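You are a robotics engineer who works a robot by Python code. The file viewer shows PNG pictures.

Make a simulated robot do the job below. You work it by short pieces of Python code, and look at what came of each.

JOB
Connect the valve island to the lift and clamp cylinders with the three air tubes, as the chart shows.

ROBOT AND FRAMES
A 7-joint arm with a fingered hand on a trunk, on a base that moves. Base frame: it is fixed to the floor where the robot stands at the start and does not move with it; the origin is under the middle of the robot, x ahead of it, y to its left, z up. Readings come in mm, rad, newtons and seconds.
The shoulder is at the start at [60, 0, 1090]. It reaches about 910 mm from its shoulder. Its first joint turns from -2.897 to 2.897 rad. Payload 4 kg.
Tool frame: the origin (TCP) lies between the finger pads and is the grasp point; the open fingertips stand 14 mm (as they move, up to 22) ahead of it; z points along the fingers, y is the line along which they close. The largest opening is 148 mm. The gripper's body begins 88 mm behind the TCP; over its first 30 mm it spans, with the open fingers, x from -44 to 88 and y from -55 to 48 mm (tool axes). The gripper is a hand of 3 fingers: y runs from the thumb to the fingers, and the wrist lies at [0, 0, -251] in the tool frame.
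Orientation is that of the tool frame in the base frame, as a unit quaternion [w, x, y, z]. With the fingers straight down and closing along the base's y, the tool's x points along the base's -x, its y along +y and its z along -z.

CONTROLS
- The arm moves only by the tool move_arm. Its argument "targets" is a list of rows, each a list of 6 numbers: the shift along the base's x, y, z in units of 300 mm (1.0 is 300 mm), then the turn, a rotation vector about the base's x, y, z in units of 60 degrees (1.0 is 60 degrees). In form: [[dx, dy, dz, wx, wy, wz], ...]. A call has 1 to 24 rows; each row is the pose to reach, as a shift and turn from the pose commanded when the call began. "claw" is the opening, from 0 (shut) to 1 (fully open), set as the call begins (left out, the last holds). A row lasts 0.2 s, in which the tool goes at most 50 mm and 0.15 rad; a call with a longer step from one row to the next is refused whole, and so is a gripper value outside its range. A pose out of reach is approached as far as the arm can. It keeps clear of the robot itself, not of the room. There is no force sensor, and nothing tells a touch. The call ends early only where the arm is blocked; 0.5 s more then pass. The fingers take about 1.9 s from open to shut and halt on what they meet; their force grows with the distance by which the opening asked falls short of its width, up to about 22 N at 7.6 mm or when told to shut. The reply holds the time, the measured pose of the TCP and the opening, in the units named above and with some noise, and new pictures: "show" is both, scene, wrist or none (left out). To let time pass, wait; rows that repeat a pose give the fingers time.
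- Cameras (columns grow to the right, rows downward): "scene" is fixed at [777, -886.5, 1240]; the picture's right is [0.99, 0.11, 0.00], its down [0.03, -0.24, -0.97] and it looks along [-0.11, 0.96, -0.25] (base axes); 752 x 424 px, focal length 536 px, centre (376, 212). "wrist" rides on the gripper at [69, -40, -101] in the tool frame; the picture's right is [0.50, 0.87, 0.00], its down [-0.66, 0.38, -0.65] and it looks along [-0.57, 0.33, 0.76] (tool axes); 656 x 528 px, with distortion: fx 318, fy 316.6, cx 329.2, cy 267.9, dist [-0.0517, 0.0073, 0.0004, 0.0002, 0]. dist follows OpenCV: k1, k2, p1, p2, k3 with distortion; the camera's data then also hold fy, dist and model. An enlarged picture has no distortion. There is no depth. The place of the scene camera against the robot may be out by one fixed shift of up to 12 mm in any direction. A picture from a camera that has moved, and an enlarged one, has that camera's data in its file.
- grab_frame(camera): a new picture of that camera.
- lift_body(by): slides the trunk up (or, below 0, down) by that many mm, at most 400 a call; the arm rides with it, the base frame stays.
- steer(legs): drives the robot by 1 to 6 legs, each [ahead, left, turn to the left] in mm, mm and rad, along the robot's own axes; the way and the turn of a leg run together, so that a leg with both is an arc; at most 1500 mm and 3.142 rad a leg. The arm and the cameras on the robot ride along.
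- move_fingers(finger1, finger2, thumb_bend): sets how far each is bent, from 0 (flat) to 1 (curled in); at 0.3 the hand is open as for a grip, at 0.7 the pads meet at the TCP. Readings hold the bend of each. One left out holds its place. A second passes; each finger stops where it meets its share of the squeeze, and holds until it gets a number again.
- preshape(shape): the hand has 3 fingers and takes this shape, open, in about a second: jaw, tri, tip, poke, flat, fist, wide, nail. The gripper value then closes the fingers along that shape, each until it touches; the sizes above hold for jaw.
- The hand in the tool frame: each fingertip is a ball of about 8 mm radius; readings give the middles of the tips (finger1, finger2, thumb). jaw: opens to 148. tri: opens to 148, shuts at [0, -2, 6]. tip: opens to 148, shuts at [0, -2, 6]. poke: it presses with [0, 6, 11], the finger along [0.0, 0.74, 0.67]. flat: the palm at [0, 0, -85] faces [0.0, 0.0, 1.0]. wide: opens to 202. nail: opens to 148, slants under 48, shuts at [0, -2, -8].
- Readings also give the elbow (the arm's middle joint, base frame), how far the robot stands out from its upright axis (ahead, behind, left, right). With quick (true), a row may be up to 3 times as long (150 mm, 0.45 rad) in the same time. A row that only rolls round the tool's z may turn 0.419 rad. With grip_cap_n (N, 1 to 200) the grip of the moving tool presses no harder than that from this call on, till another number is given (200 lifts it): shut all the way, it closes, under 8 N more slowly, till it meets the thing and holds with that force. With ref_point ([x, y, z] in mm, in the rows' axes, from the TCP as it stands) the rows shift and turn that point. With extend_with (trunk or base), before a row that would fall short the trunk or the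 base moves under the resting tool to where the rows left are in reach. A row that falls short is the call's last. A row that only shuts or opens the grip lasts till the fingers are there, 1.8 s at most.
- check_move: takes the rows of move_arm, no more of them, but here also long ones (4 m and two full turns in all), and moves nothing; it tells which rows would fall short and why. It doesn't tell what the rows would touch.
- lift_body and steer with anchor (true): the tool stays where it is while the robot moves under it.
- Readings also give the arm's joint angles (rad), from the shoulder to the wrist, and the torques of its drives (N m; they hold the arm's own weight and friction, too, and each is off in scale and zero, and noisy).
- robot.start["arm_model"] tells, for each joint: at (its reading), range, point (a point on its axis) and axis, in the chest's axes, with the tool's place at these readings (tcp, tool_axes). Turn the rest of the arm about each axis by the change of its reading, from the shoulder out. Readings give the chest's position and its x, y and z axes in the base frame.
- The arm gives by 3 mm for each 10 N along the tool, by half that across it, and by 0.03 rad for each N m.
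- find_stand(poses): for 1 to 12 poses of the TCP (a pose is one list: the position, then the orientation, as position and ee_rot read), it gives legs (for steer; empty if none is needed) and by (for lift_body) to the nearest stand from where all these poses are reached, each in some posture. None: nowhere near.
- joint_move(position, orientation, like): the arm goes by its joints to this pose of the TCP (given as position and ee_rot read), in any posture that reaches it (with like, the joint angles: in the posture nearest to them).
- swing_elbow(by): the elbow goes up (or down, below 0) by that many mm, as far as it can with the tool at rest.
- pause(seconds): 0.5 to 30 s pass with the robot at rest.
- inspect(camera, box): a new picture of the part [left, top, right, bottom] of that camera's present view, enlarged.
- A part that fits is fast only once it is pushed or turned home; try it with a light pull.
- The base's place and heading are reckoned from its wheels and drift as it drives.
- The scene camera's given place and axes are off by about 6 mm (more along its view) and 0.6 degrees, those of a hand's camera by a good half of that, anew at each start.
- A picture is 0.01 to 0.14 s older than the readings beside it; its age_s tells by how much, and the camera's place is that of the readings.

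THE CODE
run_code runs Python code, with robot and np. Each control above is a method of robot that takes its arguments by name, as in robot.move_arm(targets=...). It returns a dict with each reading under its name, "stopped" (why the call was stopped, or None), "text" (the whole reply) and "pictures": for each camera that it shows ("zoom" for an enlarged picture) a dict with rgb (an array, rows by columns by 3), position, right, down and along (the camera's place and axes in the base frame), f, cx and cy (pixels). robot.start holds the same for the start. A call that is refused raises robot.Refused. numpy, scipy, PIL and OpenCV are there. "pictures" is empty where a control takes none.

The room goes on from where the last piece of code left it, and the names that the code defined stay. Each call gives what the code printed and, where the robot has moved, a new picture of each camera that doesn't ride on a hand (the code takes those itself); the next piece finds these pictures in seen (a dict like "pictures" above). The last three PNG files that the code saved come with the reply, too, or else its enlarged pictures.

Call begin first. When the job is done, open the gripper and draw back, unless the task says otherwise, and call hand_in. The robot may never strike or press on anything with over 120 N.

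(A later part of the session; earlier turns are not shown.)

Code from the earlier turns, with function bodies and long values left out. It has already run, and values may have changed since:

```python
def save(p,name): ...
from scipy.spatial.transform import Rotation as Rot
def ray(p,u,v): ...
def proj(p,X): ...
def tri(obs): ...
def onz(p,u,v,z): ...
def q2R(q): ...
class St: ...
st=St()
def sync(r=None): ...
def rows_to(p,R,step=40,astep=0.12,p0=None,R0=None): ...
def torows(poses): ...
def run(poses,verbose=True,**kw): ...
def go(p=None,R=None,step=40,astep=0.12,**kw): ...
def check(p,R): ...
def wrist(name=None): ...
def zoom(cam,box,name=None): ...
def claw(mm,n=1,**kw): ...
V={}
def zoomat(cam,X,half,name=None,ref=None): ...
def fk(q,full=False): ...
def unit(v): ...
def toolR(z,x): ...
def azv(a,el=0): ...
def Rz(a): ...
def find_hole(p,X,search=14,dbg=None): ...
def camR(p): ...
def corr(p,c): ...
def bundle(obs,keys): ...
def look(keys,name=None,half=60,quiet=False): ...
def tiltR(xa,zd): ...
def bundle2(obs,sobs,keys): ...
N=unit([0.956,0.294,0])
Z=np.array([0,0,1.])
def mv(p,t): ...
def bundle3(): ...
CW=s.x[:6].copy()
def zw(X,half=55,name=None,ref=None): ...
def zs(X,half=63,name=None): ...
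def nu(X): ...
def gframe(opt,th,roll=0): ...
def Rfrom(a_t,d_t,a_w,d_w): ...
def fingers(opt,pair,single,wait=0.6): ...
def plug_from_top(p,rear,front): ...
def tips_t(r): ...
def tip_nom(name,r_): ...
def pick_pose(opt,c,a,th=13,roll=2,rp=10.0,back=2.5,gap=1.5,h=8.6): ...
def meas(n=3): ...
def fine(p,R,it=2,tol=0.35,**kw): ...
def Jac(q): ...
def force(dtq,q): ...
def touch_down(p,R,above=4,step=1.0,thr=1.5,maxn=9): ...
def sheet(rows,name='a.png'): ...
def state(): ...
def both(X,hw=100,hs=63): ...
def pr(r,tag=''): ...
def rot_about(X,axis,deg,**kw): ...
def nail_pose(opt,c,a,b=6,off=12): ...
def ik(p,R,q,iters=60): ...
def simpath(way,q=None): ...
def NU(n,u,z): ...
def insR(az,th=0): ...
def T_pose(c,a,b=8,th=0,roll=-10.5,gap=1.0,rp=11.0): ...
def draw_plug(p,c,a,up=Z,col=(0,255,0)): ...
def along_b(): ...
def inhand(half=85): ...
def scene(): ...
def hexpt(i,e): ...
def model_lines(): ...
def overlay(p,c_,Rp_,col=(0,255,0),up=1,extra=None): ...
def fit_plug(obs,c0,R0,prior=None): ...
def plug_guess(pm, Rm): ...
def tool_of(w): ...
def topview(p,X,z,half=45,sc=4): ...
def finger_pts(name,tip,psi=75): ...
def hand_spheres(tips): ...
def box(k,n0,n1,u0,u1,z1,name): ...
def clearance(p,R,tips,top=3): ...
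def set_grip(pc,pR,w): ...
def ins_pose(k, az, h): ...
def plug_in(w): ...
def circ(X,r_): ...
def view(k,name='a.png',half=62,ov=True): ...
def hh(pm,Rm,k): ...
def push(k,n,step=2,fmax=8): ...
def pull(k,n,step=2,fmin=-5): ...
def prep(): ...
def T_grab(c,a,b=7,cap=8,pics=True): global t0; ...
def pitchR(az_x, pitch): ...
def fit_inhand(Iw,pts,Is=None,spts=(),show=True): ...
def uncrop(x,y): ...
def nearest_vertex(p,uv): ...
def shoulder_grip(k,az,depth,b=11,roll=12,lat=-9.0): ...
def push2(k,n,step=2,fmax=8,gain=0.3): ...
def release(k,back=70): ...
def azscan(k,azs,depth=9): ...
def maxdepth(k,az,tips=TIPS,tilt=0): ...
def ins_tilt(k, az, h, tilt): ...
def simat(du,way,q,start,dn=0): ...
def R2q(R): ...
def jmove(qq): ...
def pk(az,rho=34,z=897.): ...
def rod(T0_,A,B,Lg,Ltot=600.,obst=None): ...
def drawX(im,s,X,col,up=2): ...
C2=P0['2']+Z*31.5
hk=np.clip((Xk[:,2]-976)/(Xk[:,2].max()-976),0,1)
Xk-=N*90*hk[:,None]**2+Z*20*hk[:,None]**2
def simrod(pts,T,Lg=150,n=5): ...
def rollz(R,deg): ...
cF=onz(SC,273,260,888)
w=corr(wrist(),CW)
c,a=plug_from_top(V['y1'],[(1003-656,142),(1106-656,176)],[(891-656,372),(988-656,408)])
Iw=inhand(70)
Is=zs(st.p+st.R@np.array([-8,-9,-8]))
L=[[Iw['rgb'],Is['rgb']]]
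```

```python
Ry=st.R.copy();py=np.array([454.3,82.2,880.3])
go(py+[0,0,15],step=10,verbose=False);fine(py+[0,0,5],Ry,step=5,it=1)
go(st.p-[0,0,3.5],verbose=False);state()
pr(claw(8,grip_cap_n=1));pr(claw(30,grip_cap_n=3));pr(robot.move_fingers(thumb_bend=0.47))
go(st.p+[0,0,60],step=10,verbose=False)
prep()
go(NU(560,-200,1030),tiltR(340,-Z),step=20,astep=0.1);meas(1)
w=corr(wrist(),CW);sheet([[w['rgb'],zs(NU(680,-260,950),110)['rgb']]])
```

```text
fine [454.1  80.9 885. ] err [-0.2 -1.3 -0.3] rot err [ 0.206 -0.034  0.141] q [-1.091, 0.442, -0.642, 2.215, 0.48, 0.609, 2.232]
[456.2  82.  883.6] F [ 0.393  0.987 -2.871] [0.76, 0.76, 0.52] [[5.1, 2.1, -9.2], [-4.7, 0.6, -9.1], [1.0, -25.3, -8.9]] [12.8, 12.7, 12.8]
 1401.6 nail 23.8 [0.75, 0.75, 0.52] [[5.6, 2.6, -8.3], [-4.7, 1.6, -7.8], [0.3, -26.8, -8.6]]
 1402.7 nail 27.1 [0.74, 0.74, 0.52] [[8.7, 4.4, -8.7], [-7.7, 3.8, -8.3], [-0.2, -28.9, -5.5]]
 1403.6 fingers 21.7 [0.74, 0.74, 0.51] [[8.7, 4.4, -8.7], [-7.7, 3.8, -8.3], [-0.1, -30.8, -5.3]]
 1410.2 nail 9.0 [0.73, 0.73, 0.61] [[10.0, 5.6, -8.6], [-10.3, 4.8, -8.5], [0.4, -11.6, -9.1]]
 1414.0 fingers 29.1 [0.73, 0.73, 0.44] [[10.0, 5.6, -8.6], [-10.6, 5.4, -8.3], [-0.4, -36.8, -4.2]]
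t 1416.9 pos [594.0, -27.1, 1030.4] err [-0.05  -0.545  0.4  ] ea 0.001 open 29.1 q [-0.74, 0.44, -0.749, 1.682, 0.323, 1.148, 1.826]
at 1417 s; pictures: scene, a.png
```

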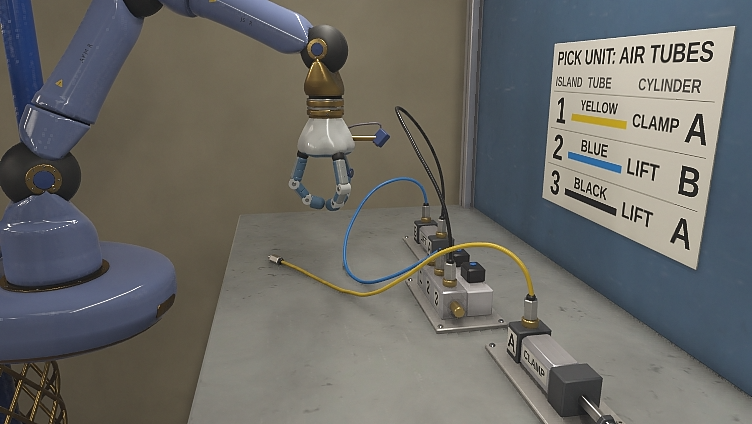

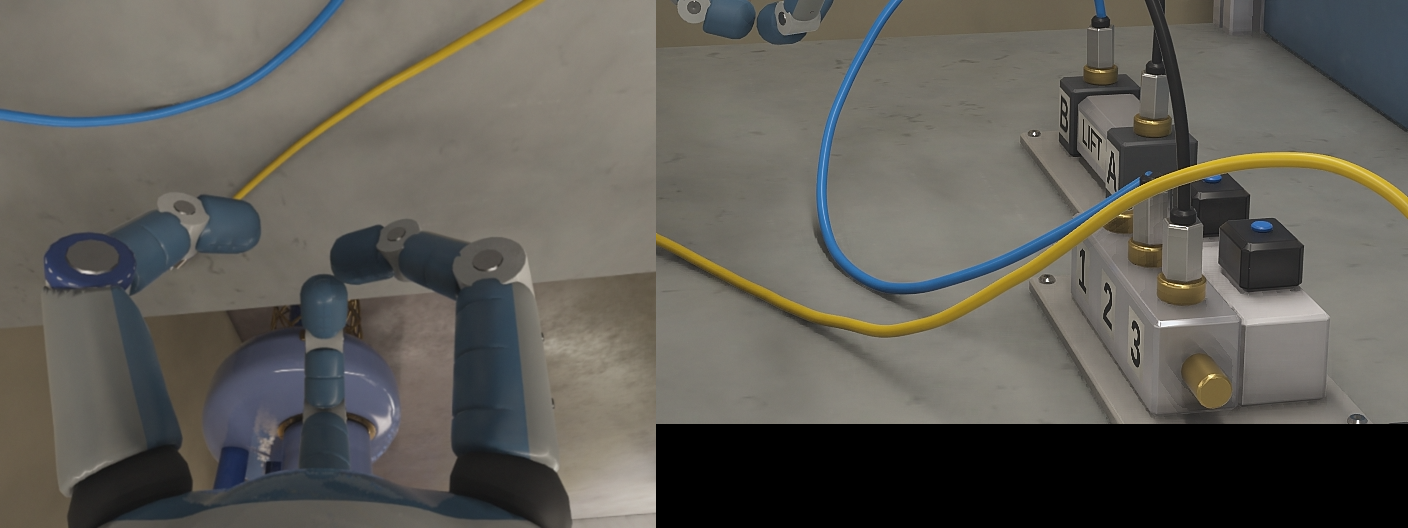

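```python
def Rxz(x,z):
    x=unit(x);z=unit(z-x*(z@x));return np.stack([x,np.cross(z,x),z],1)
def dv(azn,el): return azv(17.1+azn,el)
R0b=Rxz(dv(160,-27),-Z)
W2=[(NU(510,-230,1050),tiltR(340,-Z)),(NU(510,-230,1050),tiltR(80,-Z)),(NU(520,-230,1050),tiltR(175,-Z)),(NU(640,-255,1015),R0b)]
simpath(W2)
for p_,R_ in W2: go(p_,R_,step=20,astep=0.13)
meas(2)
w=corr(wrist(),CW);zB=zs(NU(690,-275,955),63);sheet([[w['rgb'],zB['rgb']]]);print(proj(w,C2),proj(zB,C2),st.r['elbow'])
```

```text
[ 555.  -70. 1050.] [-0.77  0.28 -0.81  1.83  0.22  1.13  1.8 ] err 0.0 elbow [ 249.  -40. 1406.]
[ 555.  -70. 1050.] [-0.54  0.23 -0.54  1.83  0.13  1.12  0.13] err 0.0 elbow [ 249.  -62. 1410.]
[ 565.  -67. 1050.] [-0.35  0.24 -0.31  1.79  0.08  1.12 -1.47] err 0.0 elbow [ 258.  -74. 1408.]
[ 687.  -56. 1015.] [-0.37  0.35 -0.31  1.85  0.06  0.49 -1.46] err 0.0 elbow [ 287.  -59. 1394.]
t 1418.7 pos [555.5, -68.8, 1050.1] err [0.423 1.127 0.1  ] ea 0.001 open 29.1 q [-0.759, 0.281, -0.805, 1.822, 0.223, 1.131, 1.799]
t 1421.9 pos [555.3, -69.3, 1050.5] err [0.223 0.627 0.5  ] ea 0.003 open 29.1 q [-0.538, 0.239, -0.532, 1.82, 0.134, 1.121, 0.133]
t 1425.0 pos [564.6, -66.3, 1050.2] err [-0.035  0.688  0.2  ] ea 0.004 open 29.1 q [-0.316, 0.246, -0.269, 1.782, 0.068, 1.124, -1.457]
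t 1426.8 pos [687.9, -53.4, 1015.1] err [1.218 2.21  0.1  ] ea 0.004 open 29.1 q [-0.387, 0.353, -0.314, 1.848, 0.059, 0.489, -1.445]
[[276.08  254.195]] [[540.548 145.982]] [289.0, -58.1, 1396.6]
at 1428 s; pictures: scene, a.png
```

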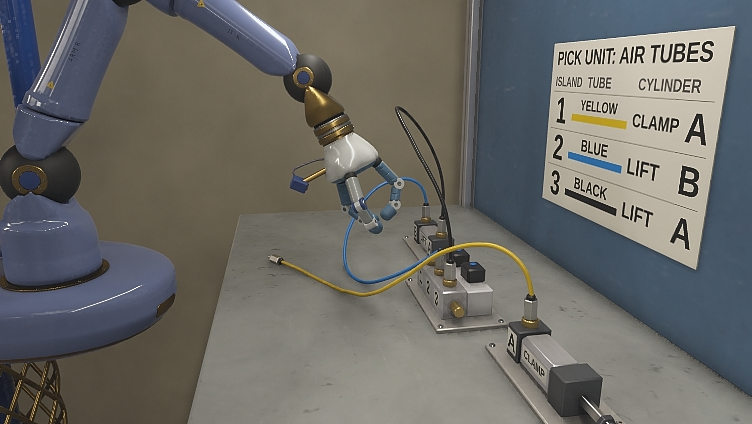

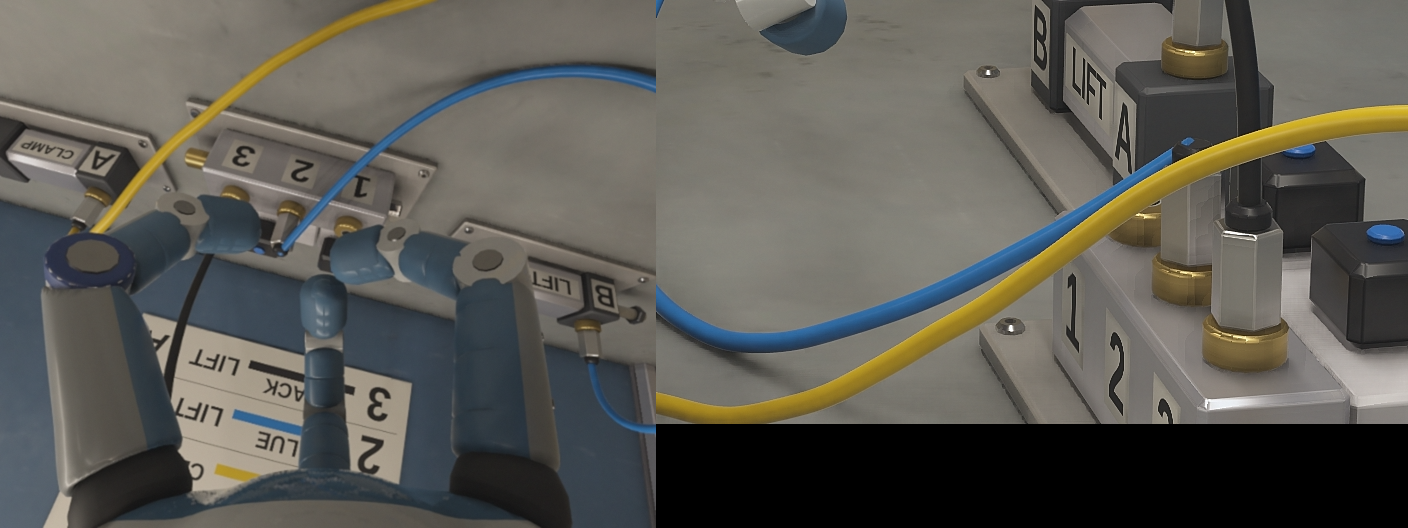

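```python
def curve3(w,pw_,zB,ps_):
    ps_=np.array(ps_,float);tt=np.linspace(0,len(ps_)-1,300);pp=np.array([np.interp(tt,np.arange(len(ps_)),ps_[:,i]) for i in (0,1)]).T
    out=[]
    for uv in pw_:
        o=np.array(w['position']);d=unit(onz(w,*uv,900)-o);Xs=o+np.linspace(60,330,540)[:,None]*d
        dd=np.linalg.norm(proj(zB,Xs)[:,None]-pp[None],axis=2).min(1);i=dd.argmin();out.append(Xs[i]);print(uv,nu(Xs[i]).round(1),round(dd[i],1))
    return np.array(out)
Xb3=curve3(w,[(285,250),(300,229),(320,204),(340,183),(360,163),(390,138),(420,117),(450,99),(490,83)],zB,[(532,142),(474,181),(424,217),(374,246),(324,269),(264,295),(204,319),(144,338),(90,343)])
print(np.linalg.norm(Xb3-Xb3[0],axis=1).round())
```

```text
(285, 250) [ 726.2 -284.1  972.6] 0.7
(300, 229) [ 713.  -276.8  959.9] 0.9
(320, 204) [ 698.  -267.2  945.3] 0.6
(340, 183) [ 684.8 -257.5  934.1] 0.1
(360, 163) [ 672.2 -248.3  924.5] 0.5
(390, 138) [ 657.1 -234.5  912.6] 0.3
(420, 117) [ 645.  -220.9  902.3] 0.7
(450, 99) [ 633.9 -207.6  894.4] 0.3
(490, 83) [ 623.5 -189.   885.8] 5.6
[  0.  20.  43.  62.  81. 104. 125. 143. 165.]
at 1428 s; pictures: none, as the robot has not moved
```

```python
zY=zs(NU(680,-330,960),110);sheet([[zY['rgb']]])
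Jb=NU(728.5,-286.5,974.5);gp=np.array([0,-6.5,-8.5]);rr=70
xs=unit(Xb3[3]+(Xb3[4]-Xb3[3])*0.42-Jb);print(np.linalg.norm(Xb3[3]+(Xb3[4]-Xb3[3])*0.42-Jb))
Rb0=Rxz(unit(Xb3[4]-Xb3[3]),-Z)
keys=[(xs,Rb0),(dv(160,0),Rxz(dv(160,0),dv(-100,-70))),(dv(185,30),Rxz(dv(185,30),dv(-80,-25))),(dv(200,60),Rxz(dv(200,60),dv(-55,0))),(Z,insR(-40))]
def bpose(s_):
    i=min(int(s_),len(keys)-2);f=s_-i;(d0,Ra),(d1,Rb)=keys[i],keys[i+1]
    d=unit(d0*(1-f)+d1*f);R=Rot.from_rotvec(Rot.from_matrix(Rb@Ra.T).as_rotvec()*f).as_matrix()@Ra
    return Jb+d*rr-R@gp,R
tcl=np.array([[6,3.5,-9],[-6,3.5,-9],[0,-17,-8.]])
def tubeclear(p,R,tips,X):
    S,lab=hand_spheres(tips);W=S[:,:3]@R.T+p;d=np.linalg.norm(W[:,None]-X[None],axis=2).min(1)-S[:,3]-3;i=d.argmin();return round(float(d[i])),lab[i]
for s_ in np.arange(0,4.01,0.5):
    p_,R_=bpose(s_);print(s_,nu(p_).round(),clearance(p_,R_,tcl,3),tubeclear(p_,R_,tcl,Xk))
simpath([bpose(s_) for s_ in np.arange(0,4.01,0.5)]);
```

```text
73.8128166311925
0.0 [ 689. -253.  925.] [(5.8, 'port1', 'finger2.1'), (6.8, 'manif', 'finger2.0'), (27.8, 'port2', 'finger2.1')] (65, 'wrist')
0.5 [ 673. -254.  943.] [(19.3, 'port1', 'finger2.1'), (21.4, 'manif', 'finger2.1'), (31.5, 'port2', 'finger2.2')] (3, 'wrist')
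1.0 [ 664. -260.  964.] [(31.5, 'port2', 'finger2.2'), (31.6, 'port1', 'finger2.1'), (35.4, 'manif', 'finger2.1')] (-38, 'wrist')
1.5 [ 659. -278.  983.] [(29.0, 'port1', 'finger2.2'), (35.0, 'port2', 'finger2.1'), (36.7, 'manif', 'finger2.2')] (-17, 'wrist')
2.0 [ 664. -298. 1002.] [(27.3, 'port1', 'finger2.2'), (29.8, 'manif', 'finger2.2'), (32.2, 'port2', 'finger2.1')] (43, 'thumb_b.1')
2.5 [ 677. -304. 1019.] [(28.2, 'port2', 'thumb_b.0'), (37.3, 'manif', 'finger2.2'), (39.0, 'port1', 'finger2.2')] (39, 'thumb_b.1')
3.0 [ 695. -309. 1033.] [(23.2, 'port2', 'thumb_b.0'), (34.8, 'port3', 'finger2.0'), (44.8, 'manif', 'finger2.2')] (33, 'thumb_b.0')
3.5 [ 712. -303. 1041.] [(13.4, 'port2', 'finger2.0'), (29.7, 'port3', 'finger2.0'), (53.4, 'manif', 'finger2.2')] (28, 'finger1.0')
4.0 [ 731. -297. 1044.] [(4.2, 'port2', 'finger2.1'), (24.3, 'port3', 'finger2.1'), (60.8, 'manif', 'finger2.2')] (22, 'finger1.1')
[733. -39. 925.] [-0.61  0.67 -0.52  1.76  0.04  0.31 -1.01] err 0.0 elbow [ 349.   17. 1334.]
[718. -45. 943.] [-0.52  0.71 -0.44  1.5  -0.01  0.78 -1.17] err 0.0 elbow [ 367.    6. 1323.]
[711. -53. 964.] [-0.44  0.86 -0.4   1.14 -0.04  1.26 -1.34] err 0.0 elbow [ 402.    3. 1285.]
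[712. -72. 983.] [-0.61  1.   -0.5   1.07 -0.38  1.39 -1.5 ] err 0.0 elbow [ 402.   54. 1247.]
[ 722.  -90. 1002.] [-0.78  1.09 -0.63  1.22 -0.72  1.31 -1.62] err 0.0 elbow [ 384.  101. 1219.]
[ 737.  -92. 1019.] [-0.94  1.1  -0.75  1.53 -1.06  1.05 -1.57] err 0.0 elbow [ 350.  135. 1219.]
[ 755.  -91. 1033.] [-1.08  1.19 -0.94  1.81 -1.55  0.81 -1.31] err 0.0 elbow [ 323.  167. 1196.]
[ 770.  -81. 1041.] [-1.12  1.18 -1.02  1.9  -1.88  0.7  -1.28] err 0.0 elbow [ 314.  170. 1202.]
[ 786.  -69. 1044.] [-1.1   1.12 -1.06  1.95 -2.26  0.65 -1.25] err 0.0 elbow [ 315.  161. 1221.]
at 1428 s; pictures: a.png
```

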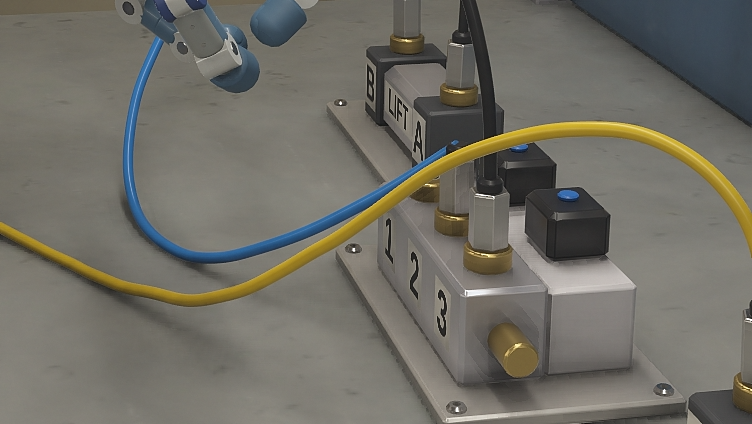

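```python
Xy=curve3(w,[(100,228),(130,185),(165,148),(200,121),(240,88),(280,58),(330,30),(380,10)],zY,[(750,225),(720,180),(680,150),(630,133),(580,128),(520,135),(470,152),(420,178),(370,215),(320,250),(270,280),(220,297),(190,300),(140,293),(90,283),(0,228)])
Xy=np.array([np.interp(np.linspace(0,7,60),np.arange(8),Xy[:,i]) for i in range(3)]).T
Xk2=Xk-N*10*hk[:,None]**2
rr=73
keys=[(xs,Rb0),(dv(160,-18),Rxz(dv(160,-22),dv(-70,-45))),(dv(180,15),Rxz(dv(188,8),dv(-75,-20))),(dv(195,55),Rxz(dv(200,52),dv(-55,0))),(Z,insR(-40))]
for s_ in np.arange(0,4.01,0.5):
    p_,R_=bpose(s_);print(s_,nu(p_).round(),clearance(p_,R_,tcl,2),tubeclear(p_,R_,tcl,Xk2),tubeclear(p_,R_,tcl,Xy))
simpath([bpose(s_) for s_ in np.arange(0,4.01,1)]);
p_,R_=bpose(0);print(clearance(p_,R_,st.tips,3),tubeclear(p_,R_,st.tips,Xy))
```

```text
(100, 228) [ 695.7 -391.7 1005.1] 0.5
(130, 185) [ 674.5 -373.8  982.7] 1.4
(165, 148) [ 659.5 -356.6  962.5] 1.0
(200, 121) [ 649.  -340.1  946.7] 0.9
(240, 88) [ 635.9 -321.8  929.3] 0.3
(280, 58) [ 622.6 -303.4  916.1] 1.1
(330, 30) [ 609.4 -281.1  904. ] 0.3
(380, 10) [ 598.5 -259.3  896.4] 0.7
0.0 [ 688. -251.  923.] [(6.6, 'manif', 'finger2.1'), (6.8, 'port1', 'finger2.1')] (60, 'wrist') (31, 'thumb_b.1')
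0.5 [ 676. -257.  932.] [(13.2, 'manif', 'finger2.1'), (13.3, 'port1', 'finger2.1')] (42, 'wrist') (39, 'thumb_b.1')
1.0 [ 667. -263.  942.] [(18.0, 'port1', 'finger2.1'), (20.1, 'manif', 'finger2.1')] (33, 'wrist') (48, 'thumb_b.1')
1.5 [ 658. -277.  962.] [(21.9, 'port1', 'finger2.2'), (27.4, 'manif', 'finger2.2')] (57, 'wrist') (50, 'finger1.1')
2.0 [ 658. -293.  985.] [(24.5, 'port1', 'finger2.2'), (27.0, 'manif', 'finger2.2')] (64, 'thumb_b.1') (55, 'finger1.1')
2.5 [ 668. -301. 1010.] [(34.6, 'manif', 'finger2.2'), (34.6, 'port2', 'finger2.1')] (50, 'thumb_b.1') (65, 'finger2.1')
3.0 [ 688. -308. 1031.] [(26.5, 'port2', 'finger2.1'), (40.2, 'port3', 'finger2.0')] (38, 'thumb_b.0') (62, 'finger2.2')
3.5 [ 708. -303. 1043.] [(16.1, 'port2', 'finger2.0'), (32.7, 'port3', 'finger2.1')] (30, 'finger1.0') (63, 'finger2.2')
4.0 [ 731. -297. 1048.] [(6.0, 'port2', 'finger2.1'), (25.1, 'port3', 'finger2.1')] (21, 'finger1.1') (67, 'finger2.2')
[731. -38. 923.] [-0.62  0.67 -0.52  1.76  0.04  0.3  -1.  ] err 0.0 elbow [ 348.   18. 1334.]
[715. -56. 942.] [-0.83  0.89 -0.74  1.49 -0.17  0.81 -0.96] err 0.0 elbow [ 352.   87. 1281.]
[715. -86. 985.] [-0.99  1.1  -0.87  1.5  -0.61  0.96 -1.25] err 0.0 elbow [ 339.  143. 1222.]
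[ 748.  -92. 1031.] [-1.2   1.38 -1.14  1.8  -1.28  0.62 -1.27] err 0.0 elbow [ 298.  196. 1139.]
[ 786.  -69. 1048.] [-1.2   1.31 -1.25  1.95 -2.36  0.48 -0.98] err 0.1 elbow [ 299.  190. 1167.]
[(3.1, 'port1', 'finger2.1'), (4.9, 'manif', 'finger2.0'), (27.5, 'plate', 'finger1.1')] (17, 'thumb_b.1')
at 1428 s; pictures: none, as the robot has not moved
```

```python
rr=80;xs=unit(Xb3[4]-Jb)*1.0;rr=float(np.linalg.norm(Xb3[4]-Jb));Rb0=Rxz(unit(Xb3[5]-Xb3[3]),-Z);keys[0]=(xs,Rb0);print(rr)
p_,R_=bpose(0)
go(p_-R_[:,2]*60,R_,step=15,astep=0.08);fine(p_-R_[:,2]*28+R_[:,1]*4,R_,step=10,it=1)
w2=corr(wrist(),CW);z2=zs(Xb3[4],63)
i1=w2['rgb'].copy();i2=z2['rgb'].copy();drawX(i1,w2,Xb3[:8],(255,0,0),1);drawX(i2,z2,Xb3[:8],(255,0,0),1);sheet([[i1,i2]])
```

```text
84.40057246683867
t 1429.2 pos [694.0, -23.1, 969.7] err [0.385 0.461 0.946] ea 0.007 open 29.1 q [-0.77, 0.541, -0.616, 1.84, -0.068, 0.41, -0.831]
fine [710.2 -25.7 940.9] err [-0.106  0.471 -0.384] rot err [ 0.    -0.246 -0.127] q [-0.709, 0.627, -0.571, 1.794, -0.042, 0.37, -0.836]
at 1433 s; pictures: scene, a.png
```

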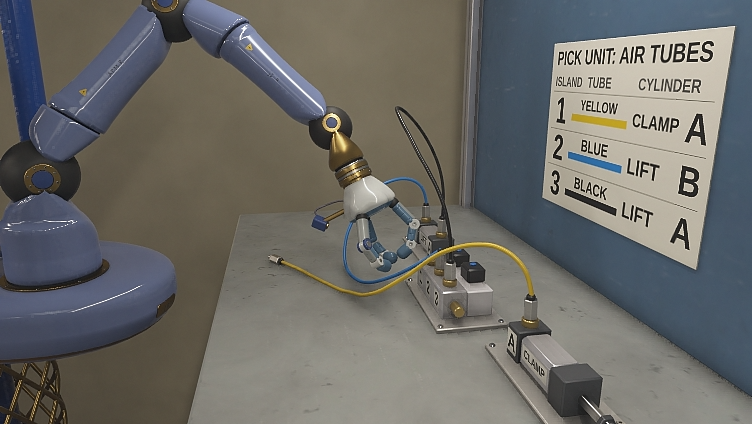

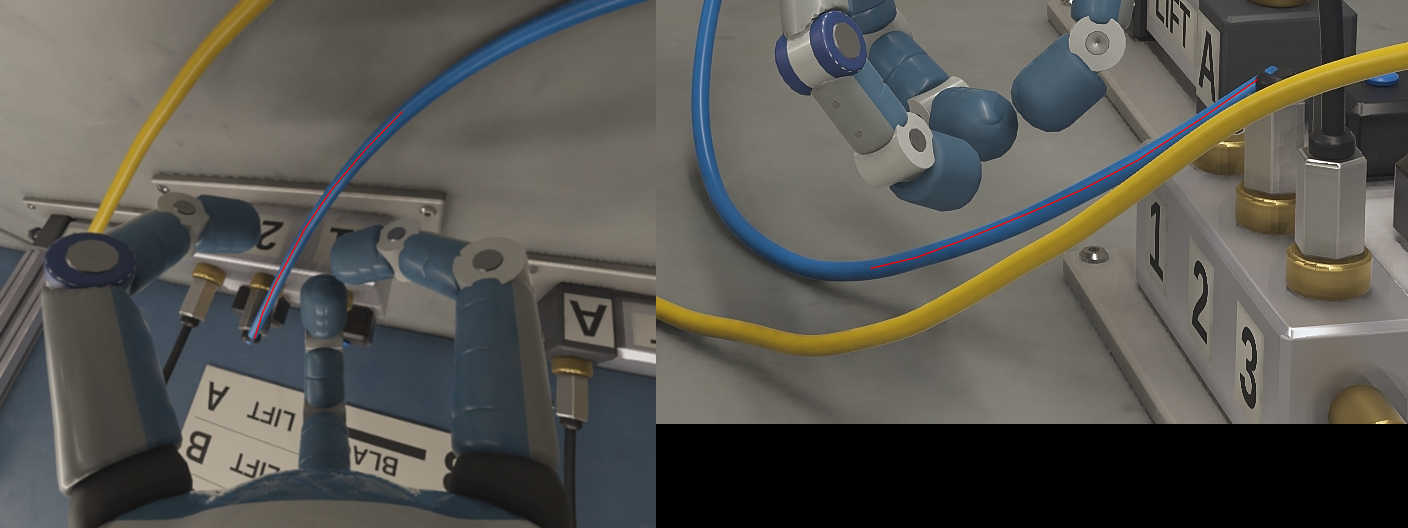

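```python
gp=np.array([0,-6.5,-10.0]);p_,R_=bpose(0)
fine(p_+R_[:,1]*4,R_,step=8,it=1);go(st.p-R_[:,1]*3,verbose=False)
pr(claw(8,grip_cap_n=3));pr(claw(0,grip_cap_n=5));meas(2);print(st.tips)
sheet([[inhand(90)['rgb'],zs(Xb3[4],63)['rgb']]])
```

```text
fine [724.4 -31.7 916.7] err [0.123 0.281 0.74 ] rot err [ 0.    -0.246 -0.127] q [-0.648, 0.693, -0.527, 1.758, -0.026, 0.33, -0.852]
 1437.5 nail 17.0 [0.73, 0.73, 0.56] [[10.0, 5.6, -8.6], [-10.6, 5.4, -8.3], [-0.5, -21.2, -8.5]]
 1438.1 nail 10.0 [0.74, 0.74, 0.6] [[9.5, 4.8, -10.1], [-8.4, 4.8, -9.3], [-0.3, -15.9, -8.8]]
[[  8.05   4.85  -8.5 ]
 [ -6.3    5.    -9.2 ]
 [ -0.05 -14.    -8.6 ]]
at 1439 s; pictures: scene, a.png
```

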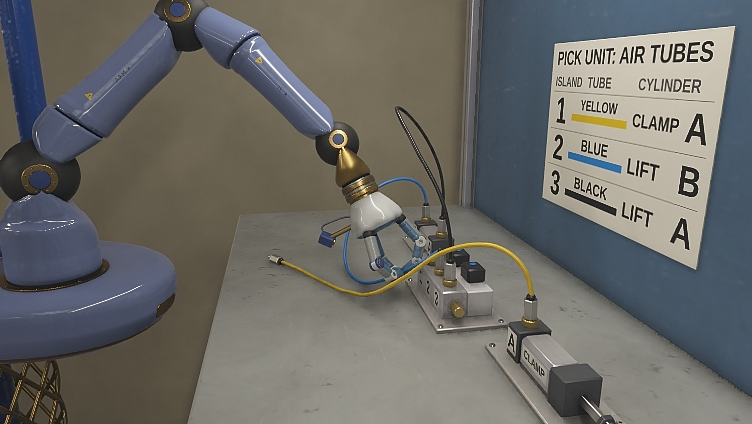

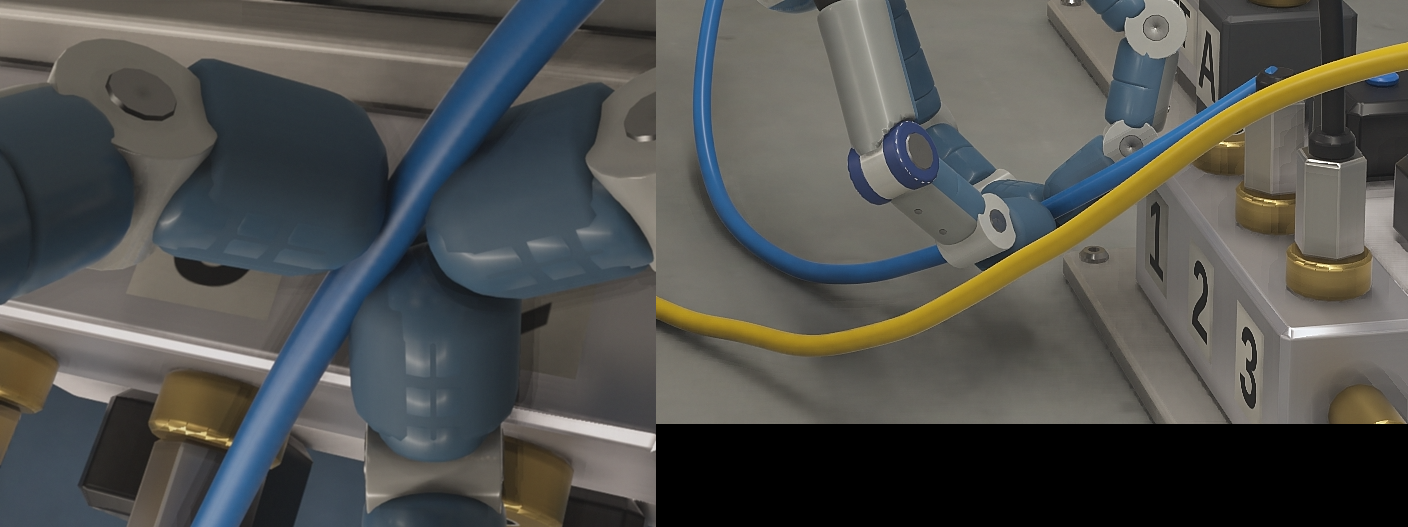

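```python
pm,Rm=meas(2);gp=np.array([0,-4.7,-10.0]);Xp=st.p+st.R@gp
Jb=NU(731.3,-288,975.5);rr=float(np.linalg.norm(Xp-Jb));keys[0]=(unit(Xp-Jb),st.R.copy());print(rr);rr-=0.5
pr(claw(0,grip_cap_n=3))
def bgo(s0,s1,n):
    rows=[bpose(s_) for s_ in np.linspace(s0,s1,n+1)[1:]];return run(rows)
L=[]
bgo(0,1,16);L.append([wrist()['rgb'],zs(NU(690,-280,980),110)['rgb']])
bgo(1,2,14);L.append([wrist()['rgb'],zs(NU(690,-280,980),110)['rgb']])
meas(1);print(st.tips,st.r['elbow']);sheet(L)
```

```text
87.15527483325783
 1440.6 nail 6.9 [0.74, 0.74, 0.6] [[7.5, 5.1, -8.6], [-7.9, 4.9, -8.3], [-0.2, -14.4, -8.0]]
t 1444.1 pos [705.9, -57.3, 938.7] err [0.545 0.605 0.121] ea 0.005 open 6.5 q [-0.829, 0.859, -0.71, 1.543, -0.229, 0.791, -0.908]
t 1447.8 pos [707.1, -92.0, 989.7] err [ 1.068  0.548 -0.591] ea 0.006 open 6.4 q [-0.981, 1.049, -0.826, 1.538, -0.688, 0.97, -1.192]
[[  6.2   4.1  -9. ]
 [ -7.9   4.9  -8.3]
 [ -0.2 -14.4  -8. ]] [336.8, 134.2, 1235.9]
at 1448 s; pictures: scene, a.png
```

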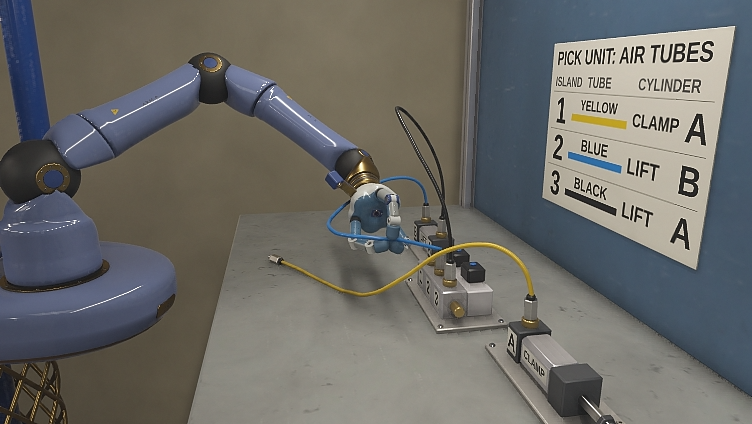

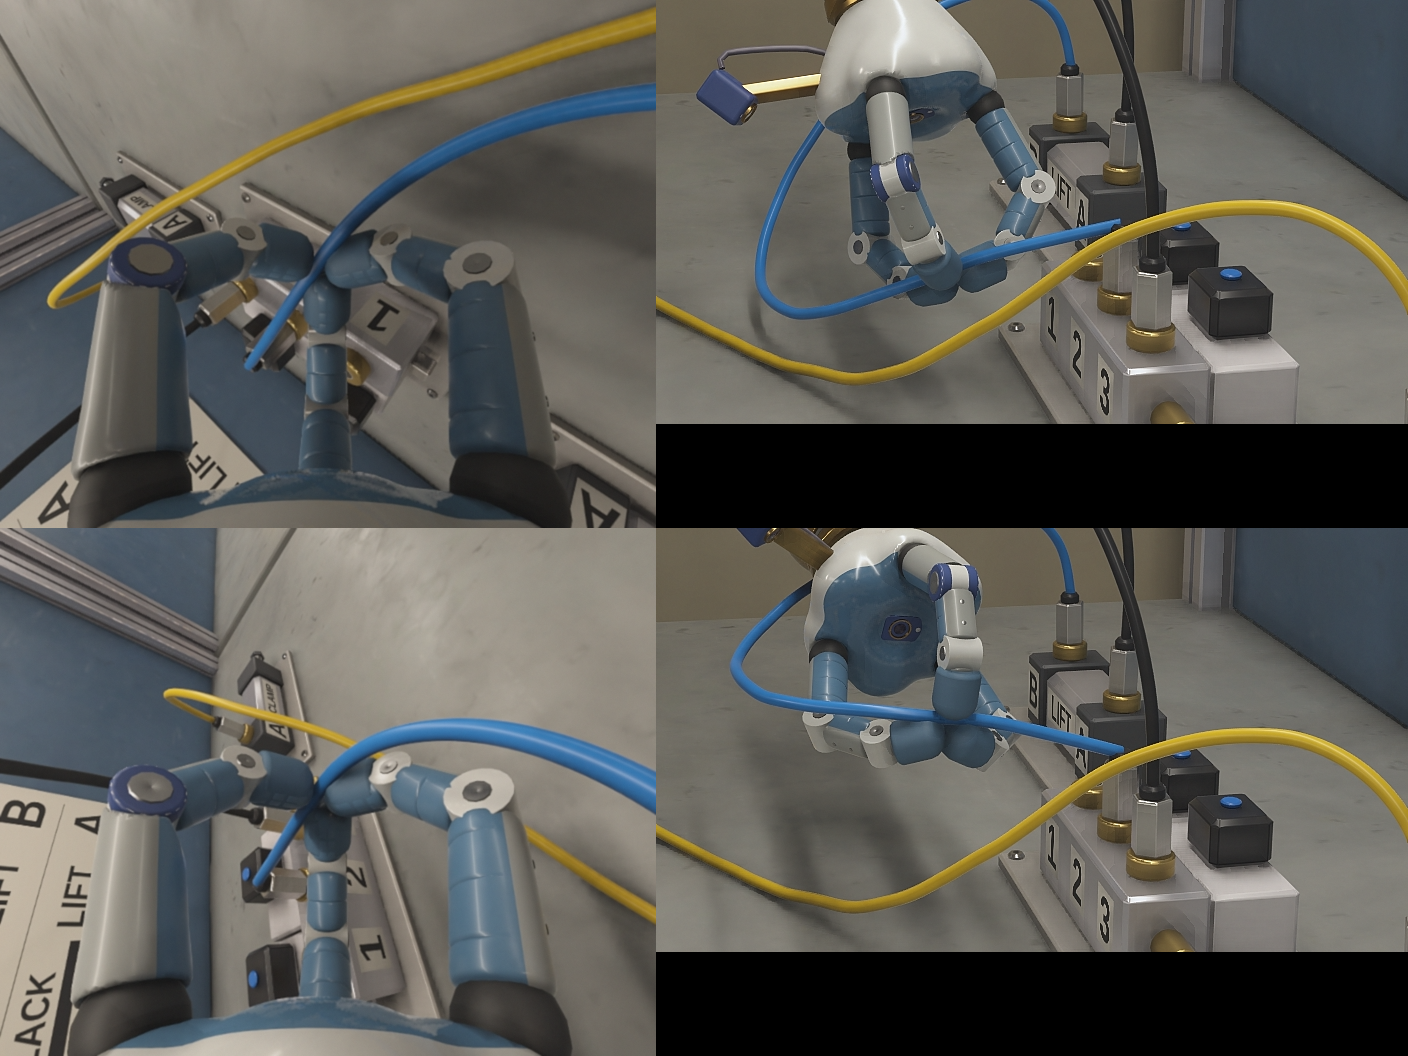

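```python
L=[]
bgo(2,2.6,10);L.append([wrist()['rgb'],zs(NU(680,-250,1000),150)['rgb']])
bgo(2.6,3.1,10);L.append([wrist()['rgb'],zs(NU(680,-250,1000),150)['rgb']])
meas(1);print(st.tips,st.r['elbow']);sheet(L)
```

```text
t 1450.7 pos [726.4, -97.0, 1027.9] err [0.359 0.394 1.448] ea 0.004 open 6.3 q [-1.114, 1.175, -0.977, 1.7, -1.042, 0.822, -1.307]
t 1453.3 pos [750.5, -94.3, 1046.5] err [ 0.252 -0.119 -1.439] ea 0.003 open 6.3 q [-1.189, 1.302, -1.127, 1.841, -1.447, 0.635, -1.239]
[[  6.2   4.1  -9. ]
 [ -7.9   4.9  -8.3]
 [ -0.2 -14.4  -8. ]] [299.3, 190.9, 1163.3]
at 1454 s; pictures: scene, a.png
```

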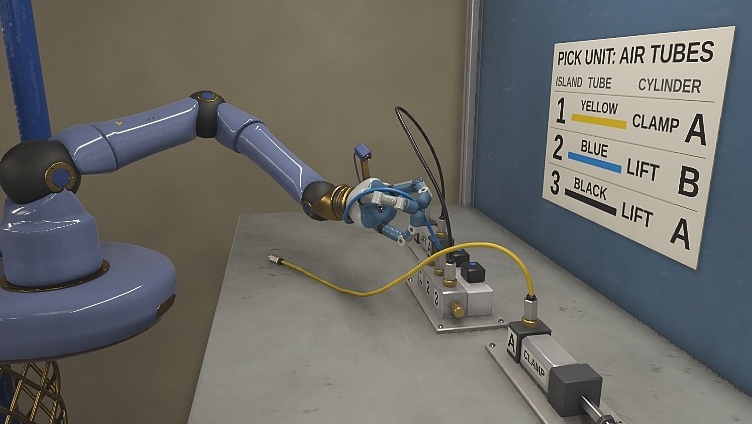

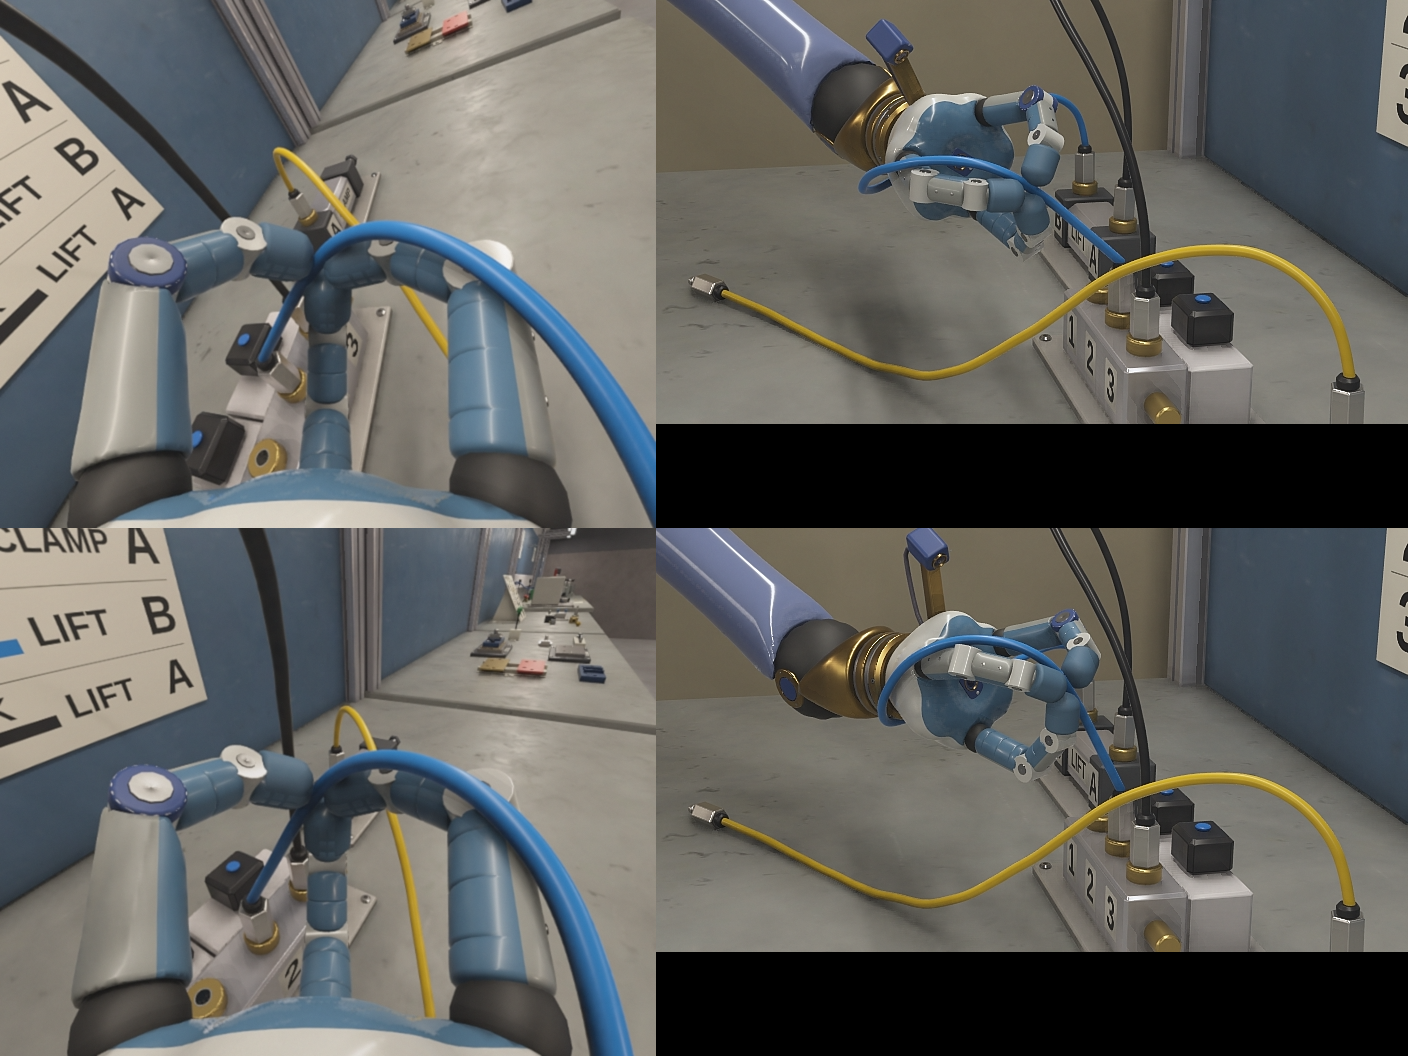

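```python
pcur=bpose(3.1);dcur=unit(pcur[0]+pcur[1]@gp-Jb)
keys2=keys;keys=[(dcur,pcur[1]),(Z,Rxz(dv(205,74),dv(-50,0)))]
for s_ in (0.5,1.0):
    p_,R_=bpose(s_);print(clearance(p_,R_,tcl,2),tubeclear(p_,R_,tcl,Xk2))
L=[]
bgo(0,0.55,7);L.append([zw(Jb+Z*15,70)['rgb'],zs(Jb+Z*35,63)['rgb']])
bgo(0.55,1.0,7);robot.pause(seconds=1);L.append([zw(Jb+Z*15,70)['rgb'],zs(Jb+Z*35,63)['rgb']])
meas(1);print(st.tips,st.r['elbow']);sheet(L)
```

```text
[(14.9, 'port2', 'finger2.1'), (32.4, 'port3', 'finger2.1')] (24, 'finger1.0')
[(2.9, 'port2', 'finger2.1'), (30.5, 'port3', 'finger2.1')] (20, 'finger1.1')
t 1455.7 pos [771.6, -79.5, 1056.5] err [ 0.48   1.666 -2.127] ea 0.001 open 6.3 q [-1.183, 1.295, -1.168, 1.819, -1.55, 0.557, -1.353]
t 1457.6 pos [790.2, -69.7, 1061.6] err [ 0.74  -0.005  0.012] ea 0.003 open 5.8 q [-1.168, 1.281, -1.183, 1.782, -1.621, 0.501, -1.456]
[[  5.7   3.8  -8.7]
 [ -7.4   6.1  -8. ]
 [  0.1 -13.2  -6.7]] [303.5, 184.3, 1169.4]
at 1459 s; pictures: scene, a.png
```

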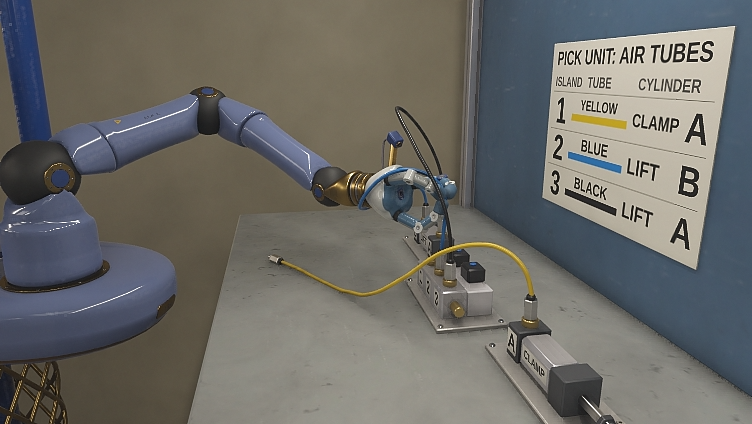

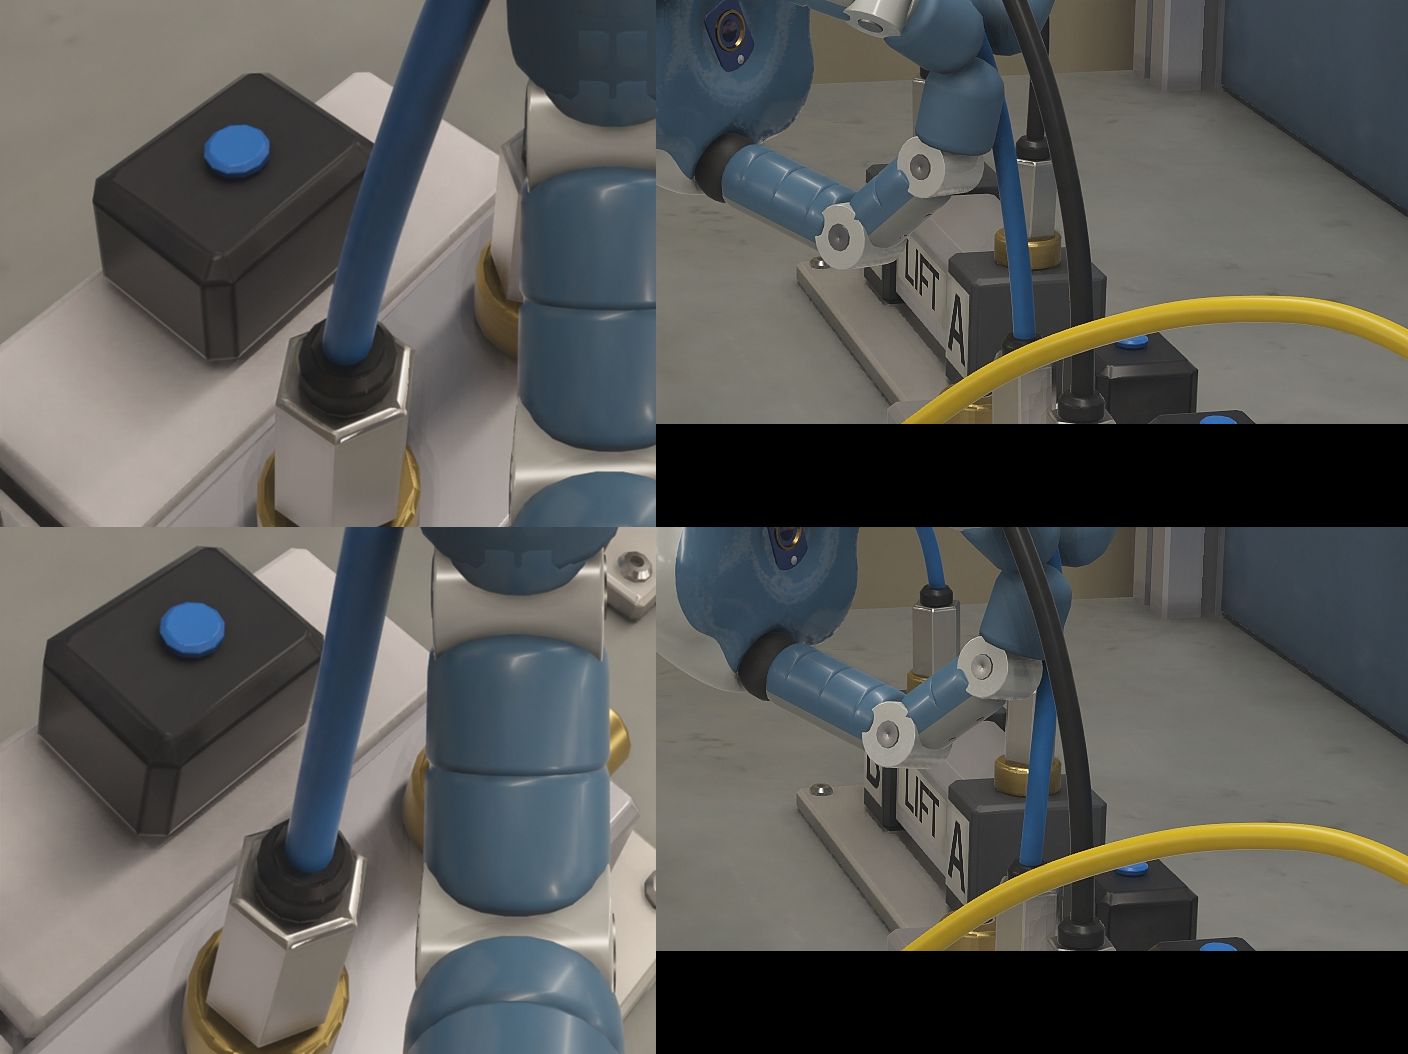

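```python
L=[]
rr-=1.5
bgo(1.0,0,12);L.append([zw(Jb+Z*15,70)['rgb'],zs(Jb+Z*35,63)['rgb']])
meas(1);print(st.tips,st.r['elbow']);sheet(L)
```

```text
t 1461.7 pos [751.8, -92.8, 1046.3] err [ 0.885  0.963 -0.362] ea 0.005 open 5.6 q [-1.189, 1.304, -1.129, 1.84, -1.443, 0.63, -1.244]
[[  5.3   4.1  -9. ]
 [ -6.5   4.5  -9.3]
 [  0.1 -13.2  -6.7]] [296.9, 190.3, 1164.9]
at 1462 s; pictures: scene, a.png
```

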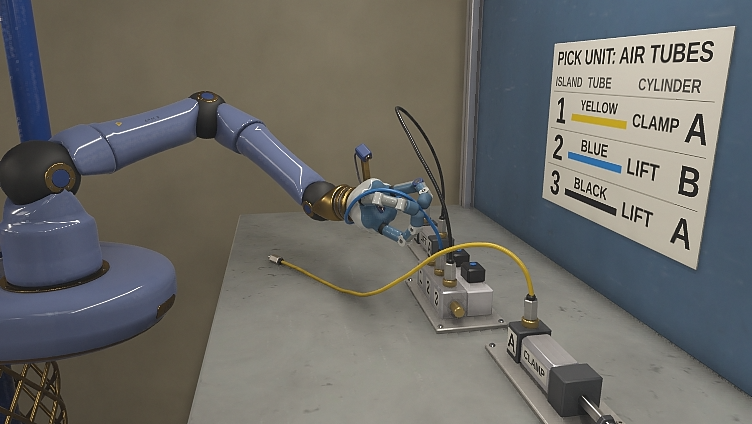

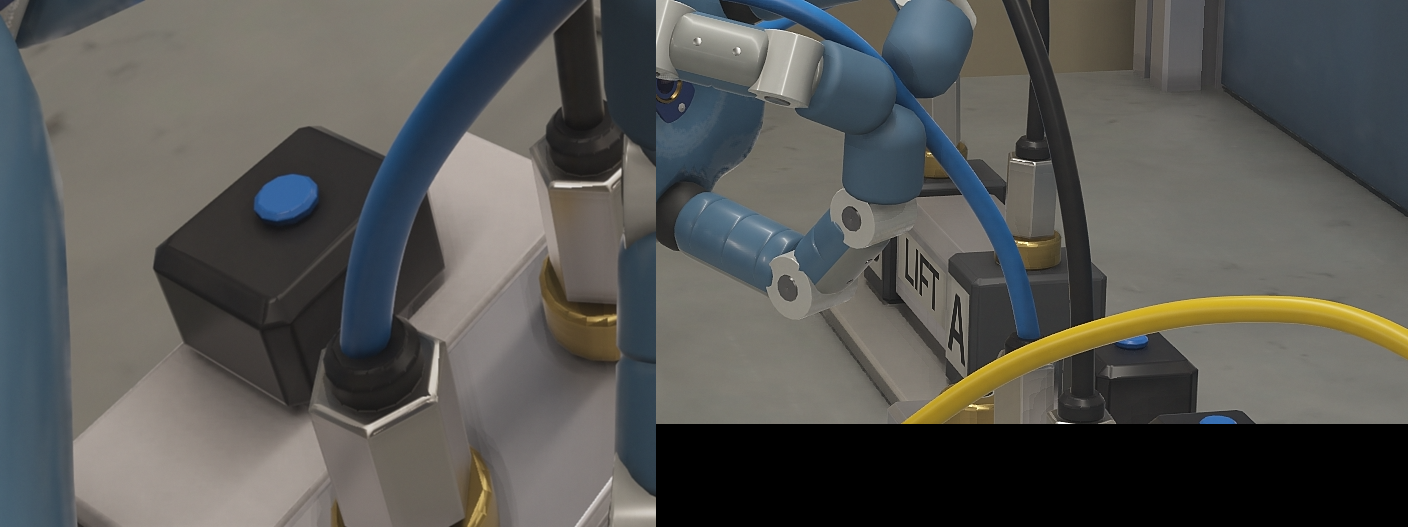

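```python
rr+=1.0;bgo(0,0.3,4)
pr(claw(22,grip_cap_n=3));pr(robot.move_fingers(thumb_bend=0.48))
L=[[wrist()['rgb'],zs(NU(680,-230,1020),170)['rgb']]]
print(nu(st.p),nu(st.R[:,2]),nu(st.R[:,0]))
go(st.p-st.R[:,2]*35,step=7);L.append([wrist()['rgb'],zs(NU(680,-230,1020),170)['rgb']])
sheet(L)
```

```text
t 1463.4 pos [761.4, -87.2, 1054.2] err [0.128 0.114 0.06 ] ea 0.004 open 5.6 q [-1.185, 1.295, -1.148, 1.829, -1.503, 0.597, -1.304]
 1464.4 nail 23.0 [0.68, 0.7, 0.57] [[19.7, 10.3, -8.1], [-17.0, 9.4, -8.0], [-0.1, -20.2, -8.0]]
 1465.7 fingers 27.6 [0.68, 0.7, 0.53] [[19.7, 10.3, -8.1], [-17.0, 9.4, -8.0], [0.3, -28.8, -6.5]]
[ 701.975 -307.228 1054.14 ] [ 0.555 -0.824  0.113] [-0.446 -0.181  0.877]
t 1467.0 pos [734.3, -65.3, 1049.9] err [ 0.075  0.152 -0.298] ea 0.003 open 33.5 q [-1.269, 1.272, -1.124, 1.892, -1.457, 0.642, -1.326]
at 1467 s; pictures: scene, a.png
```

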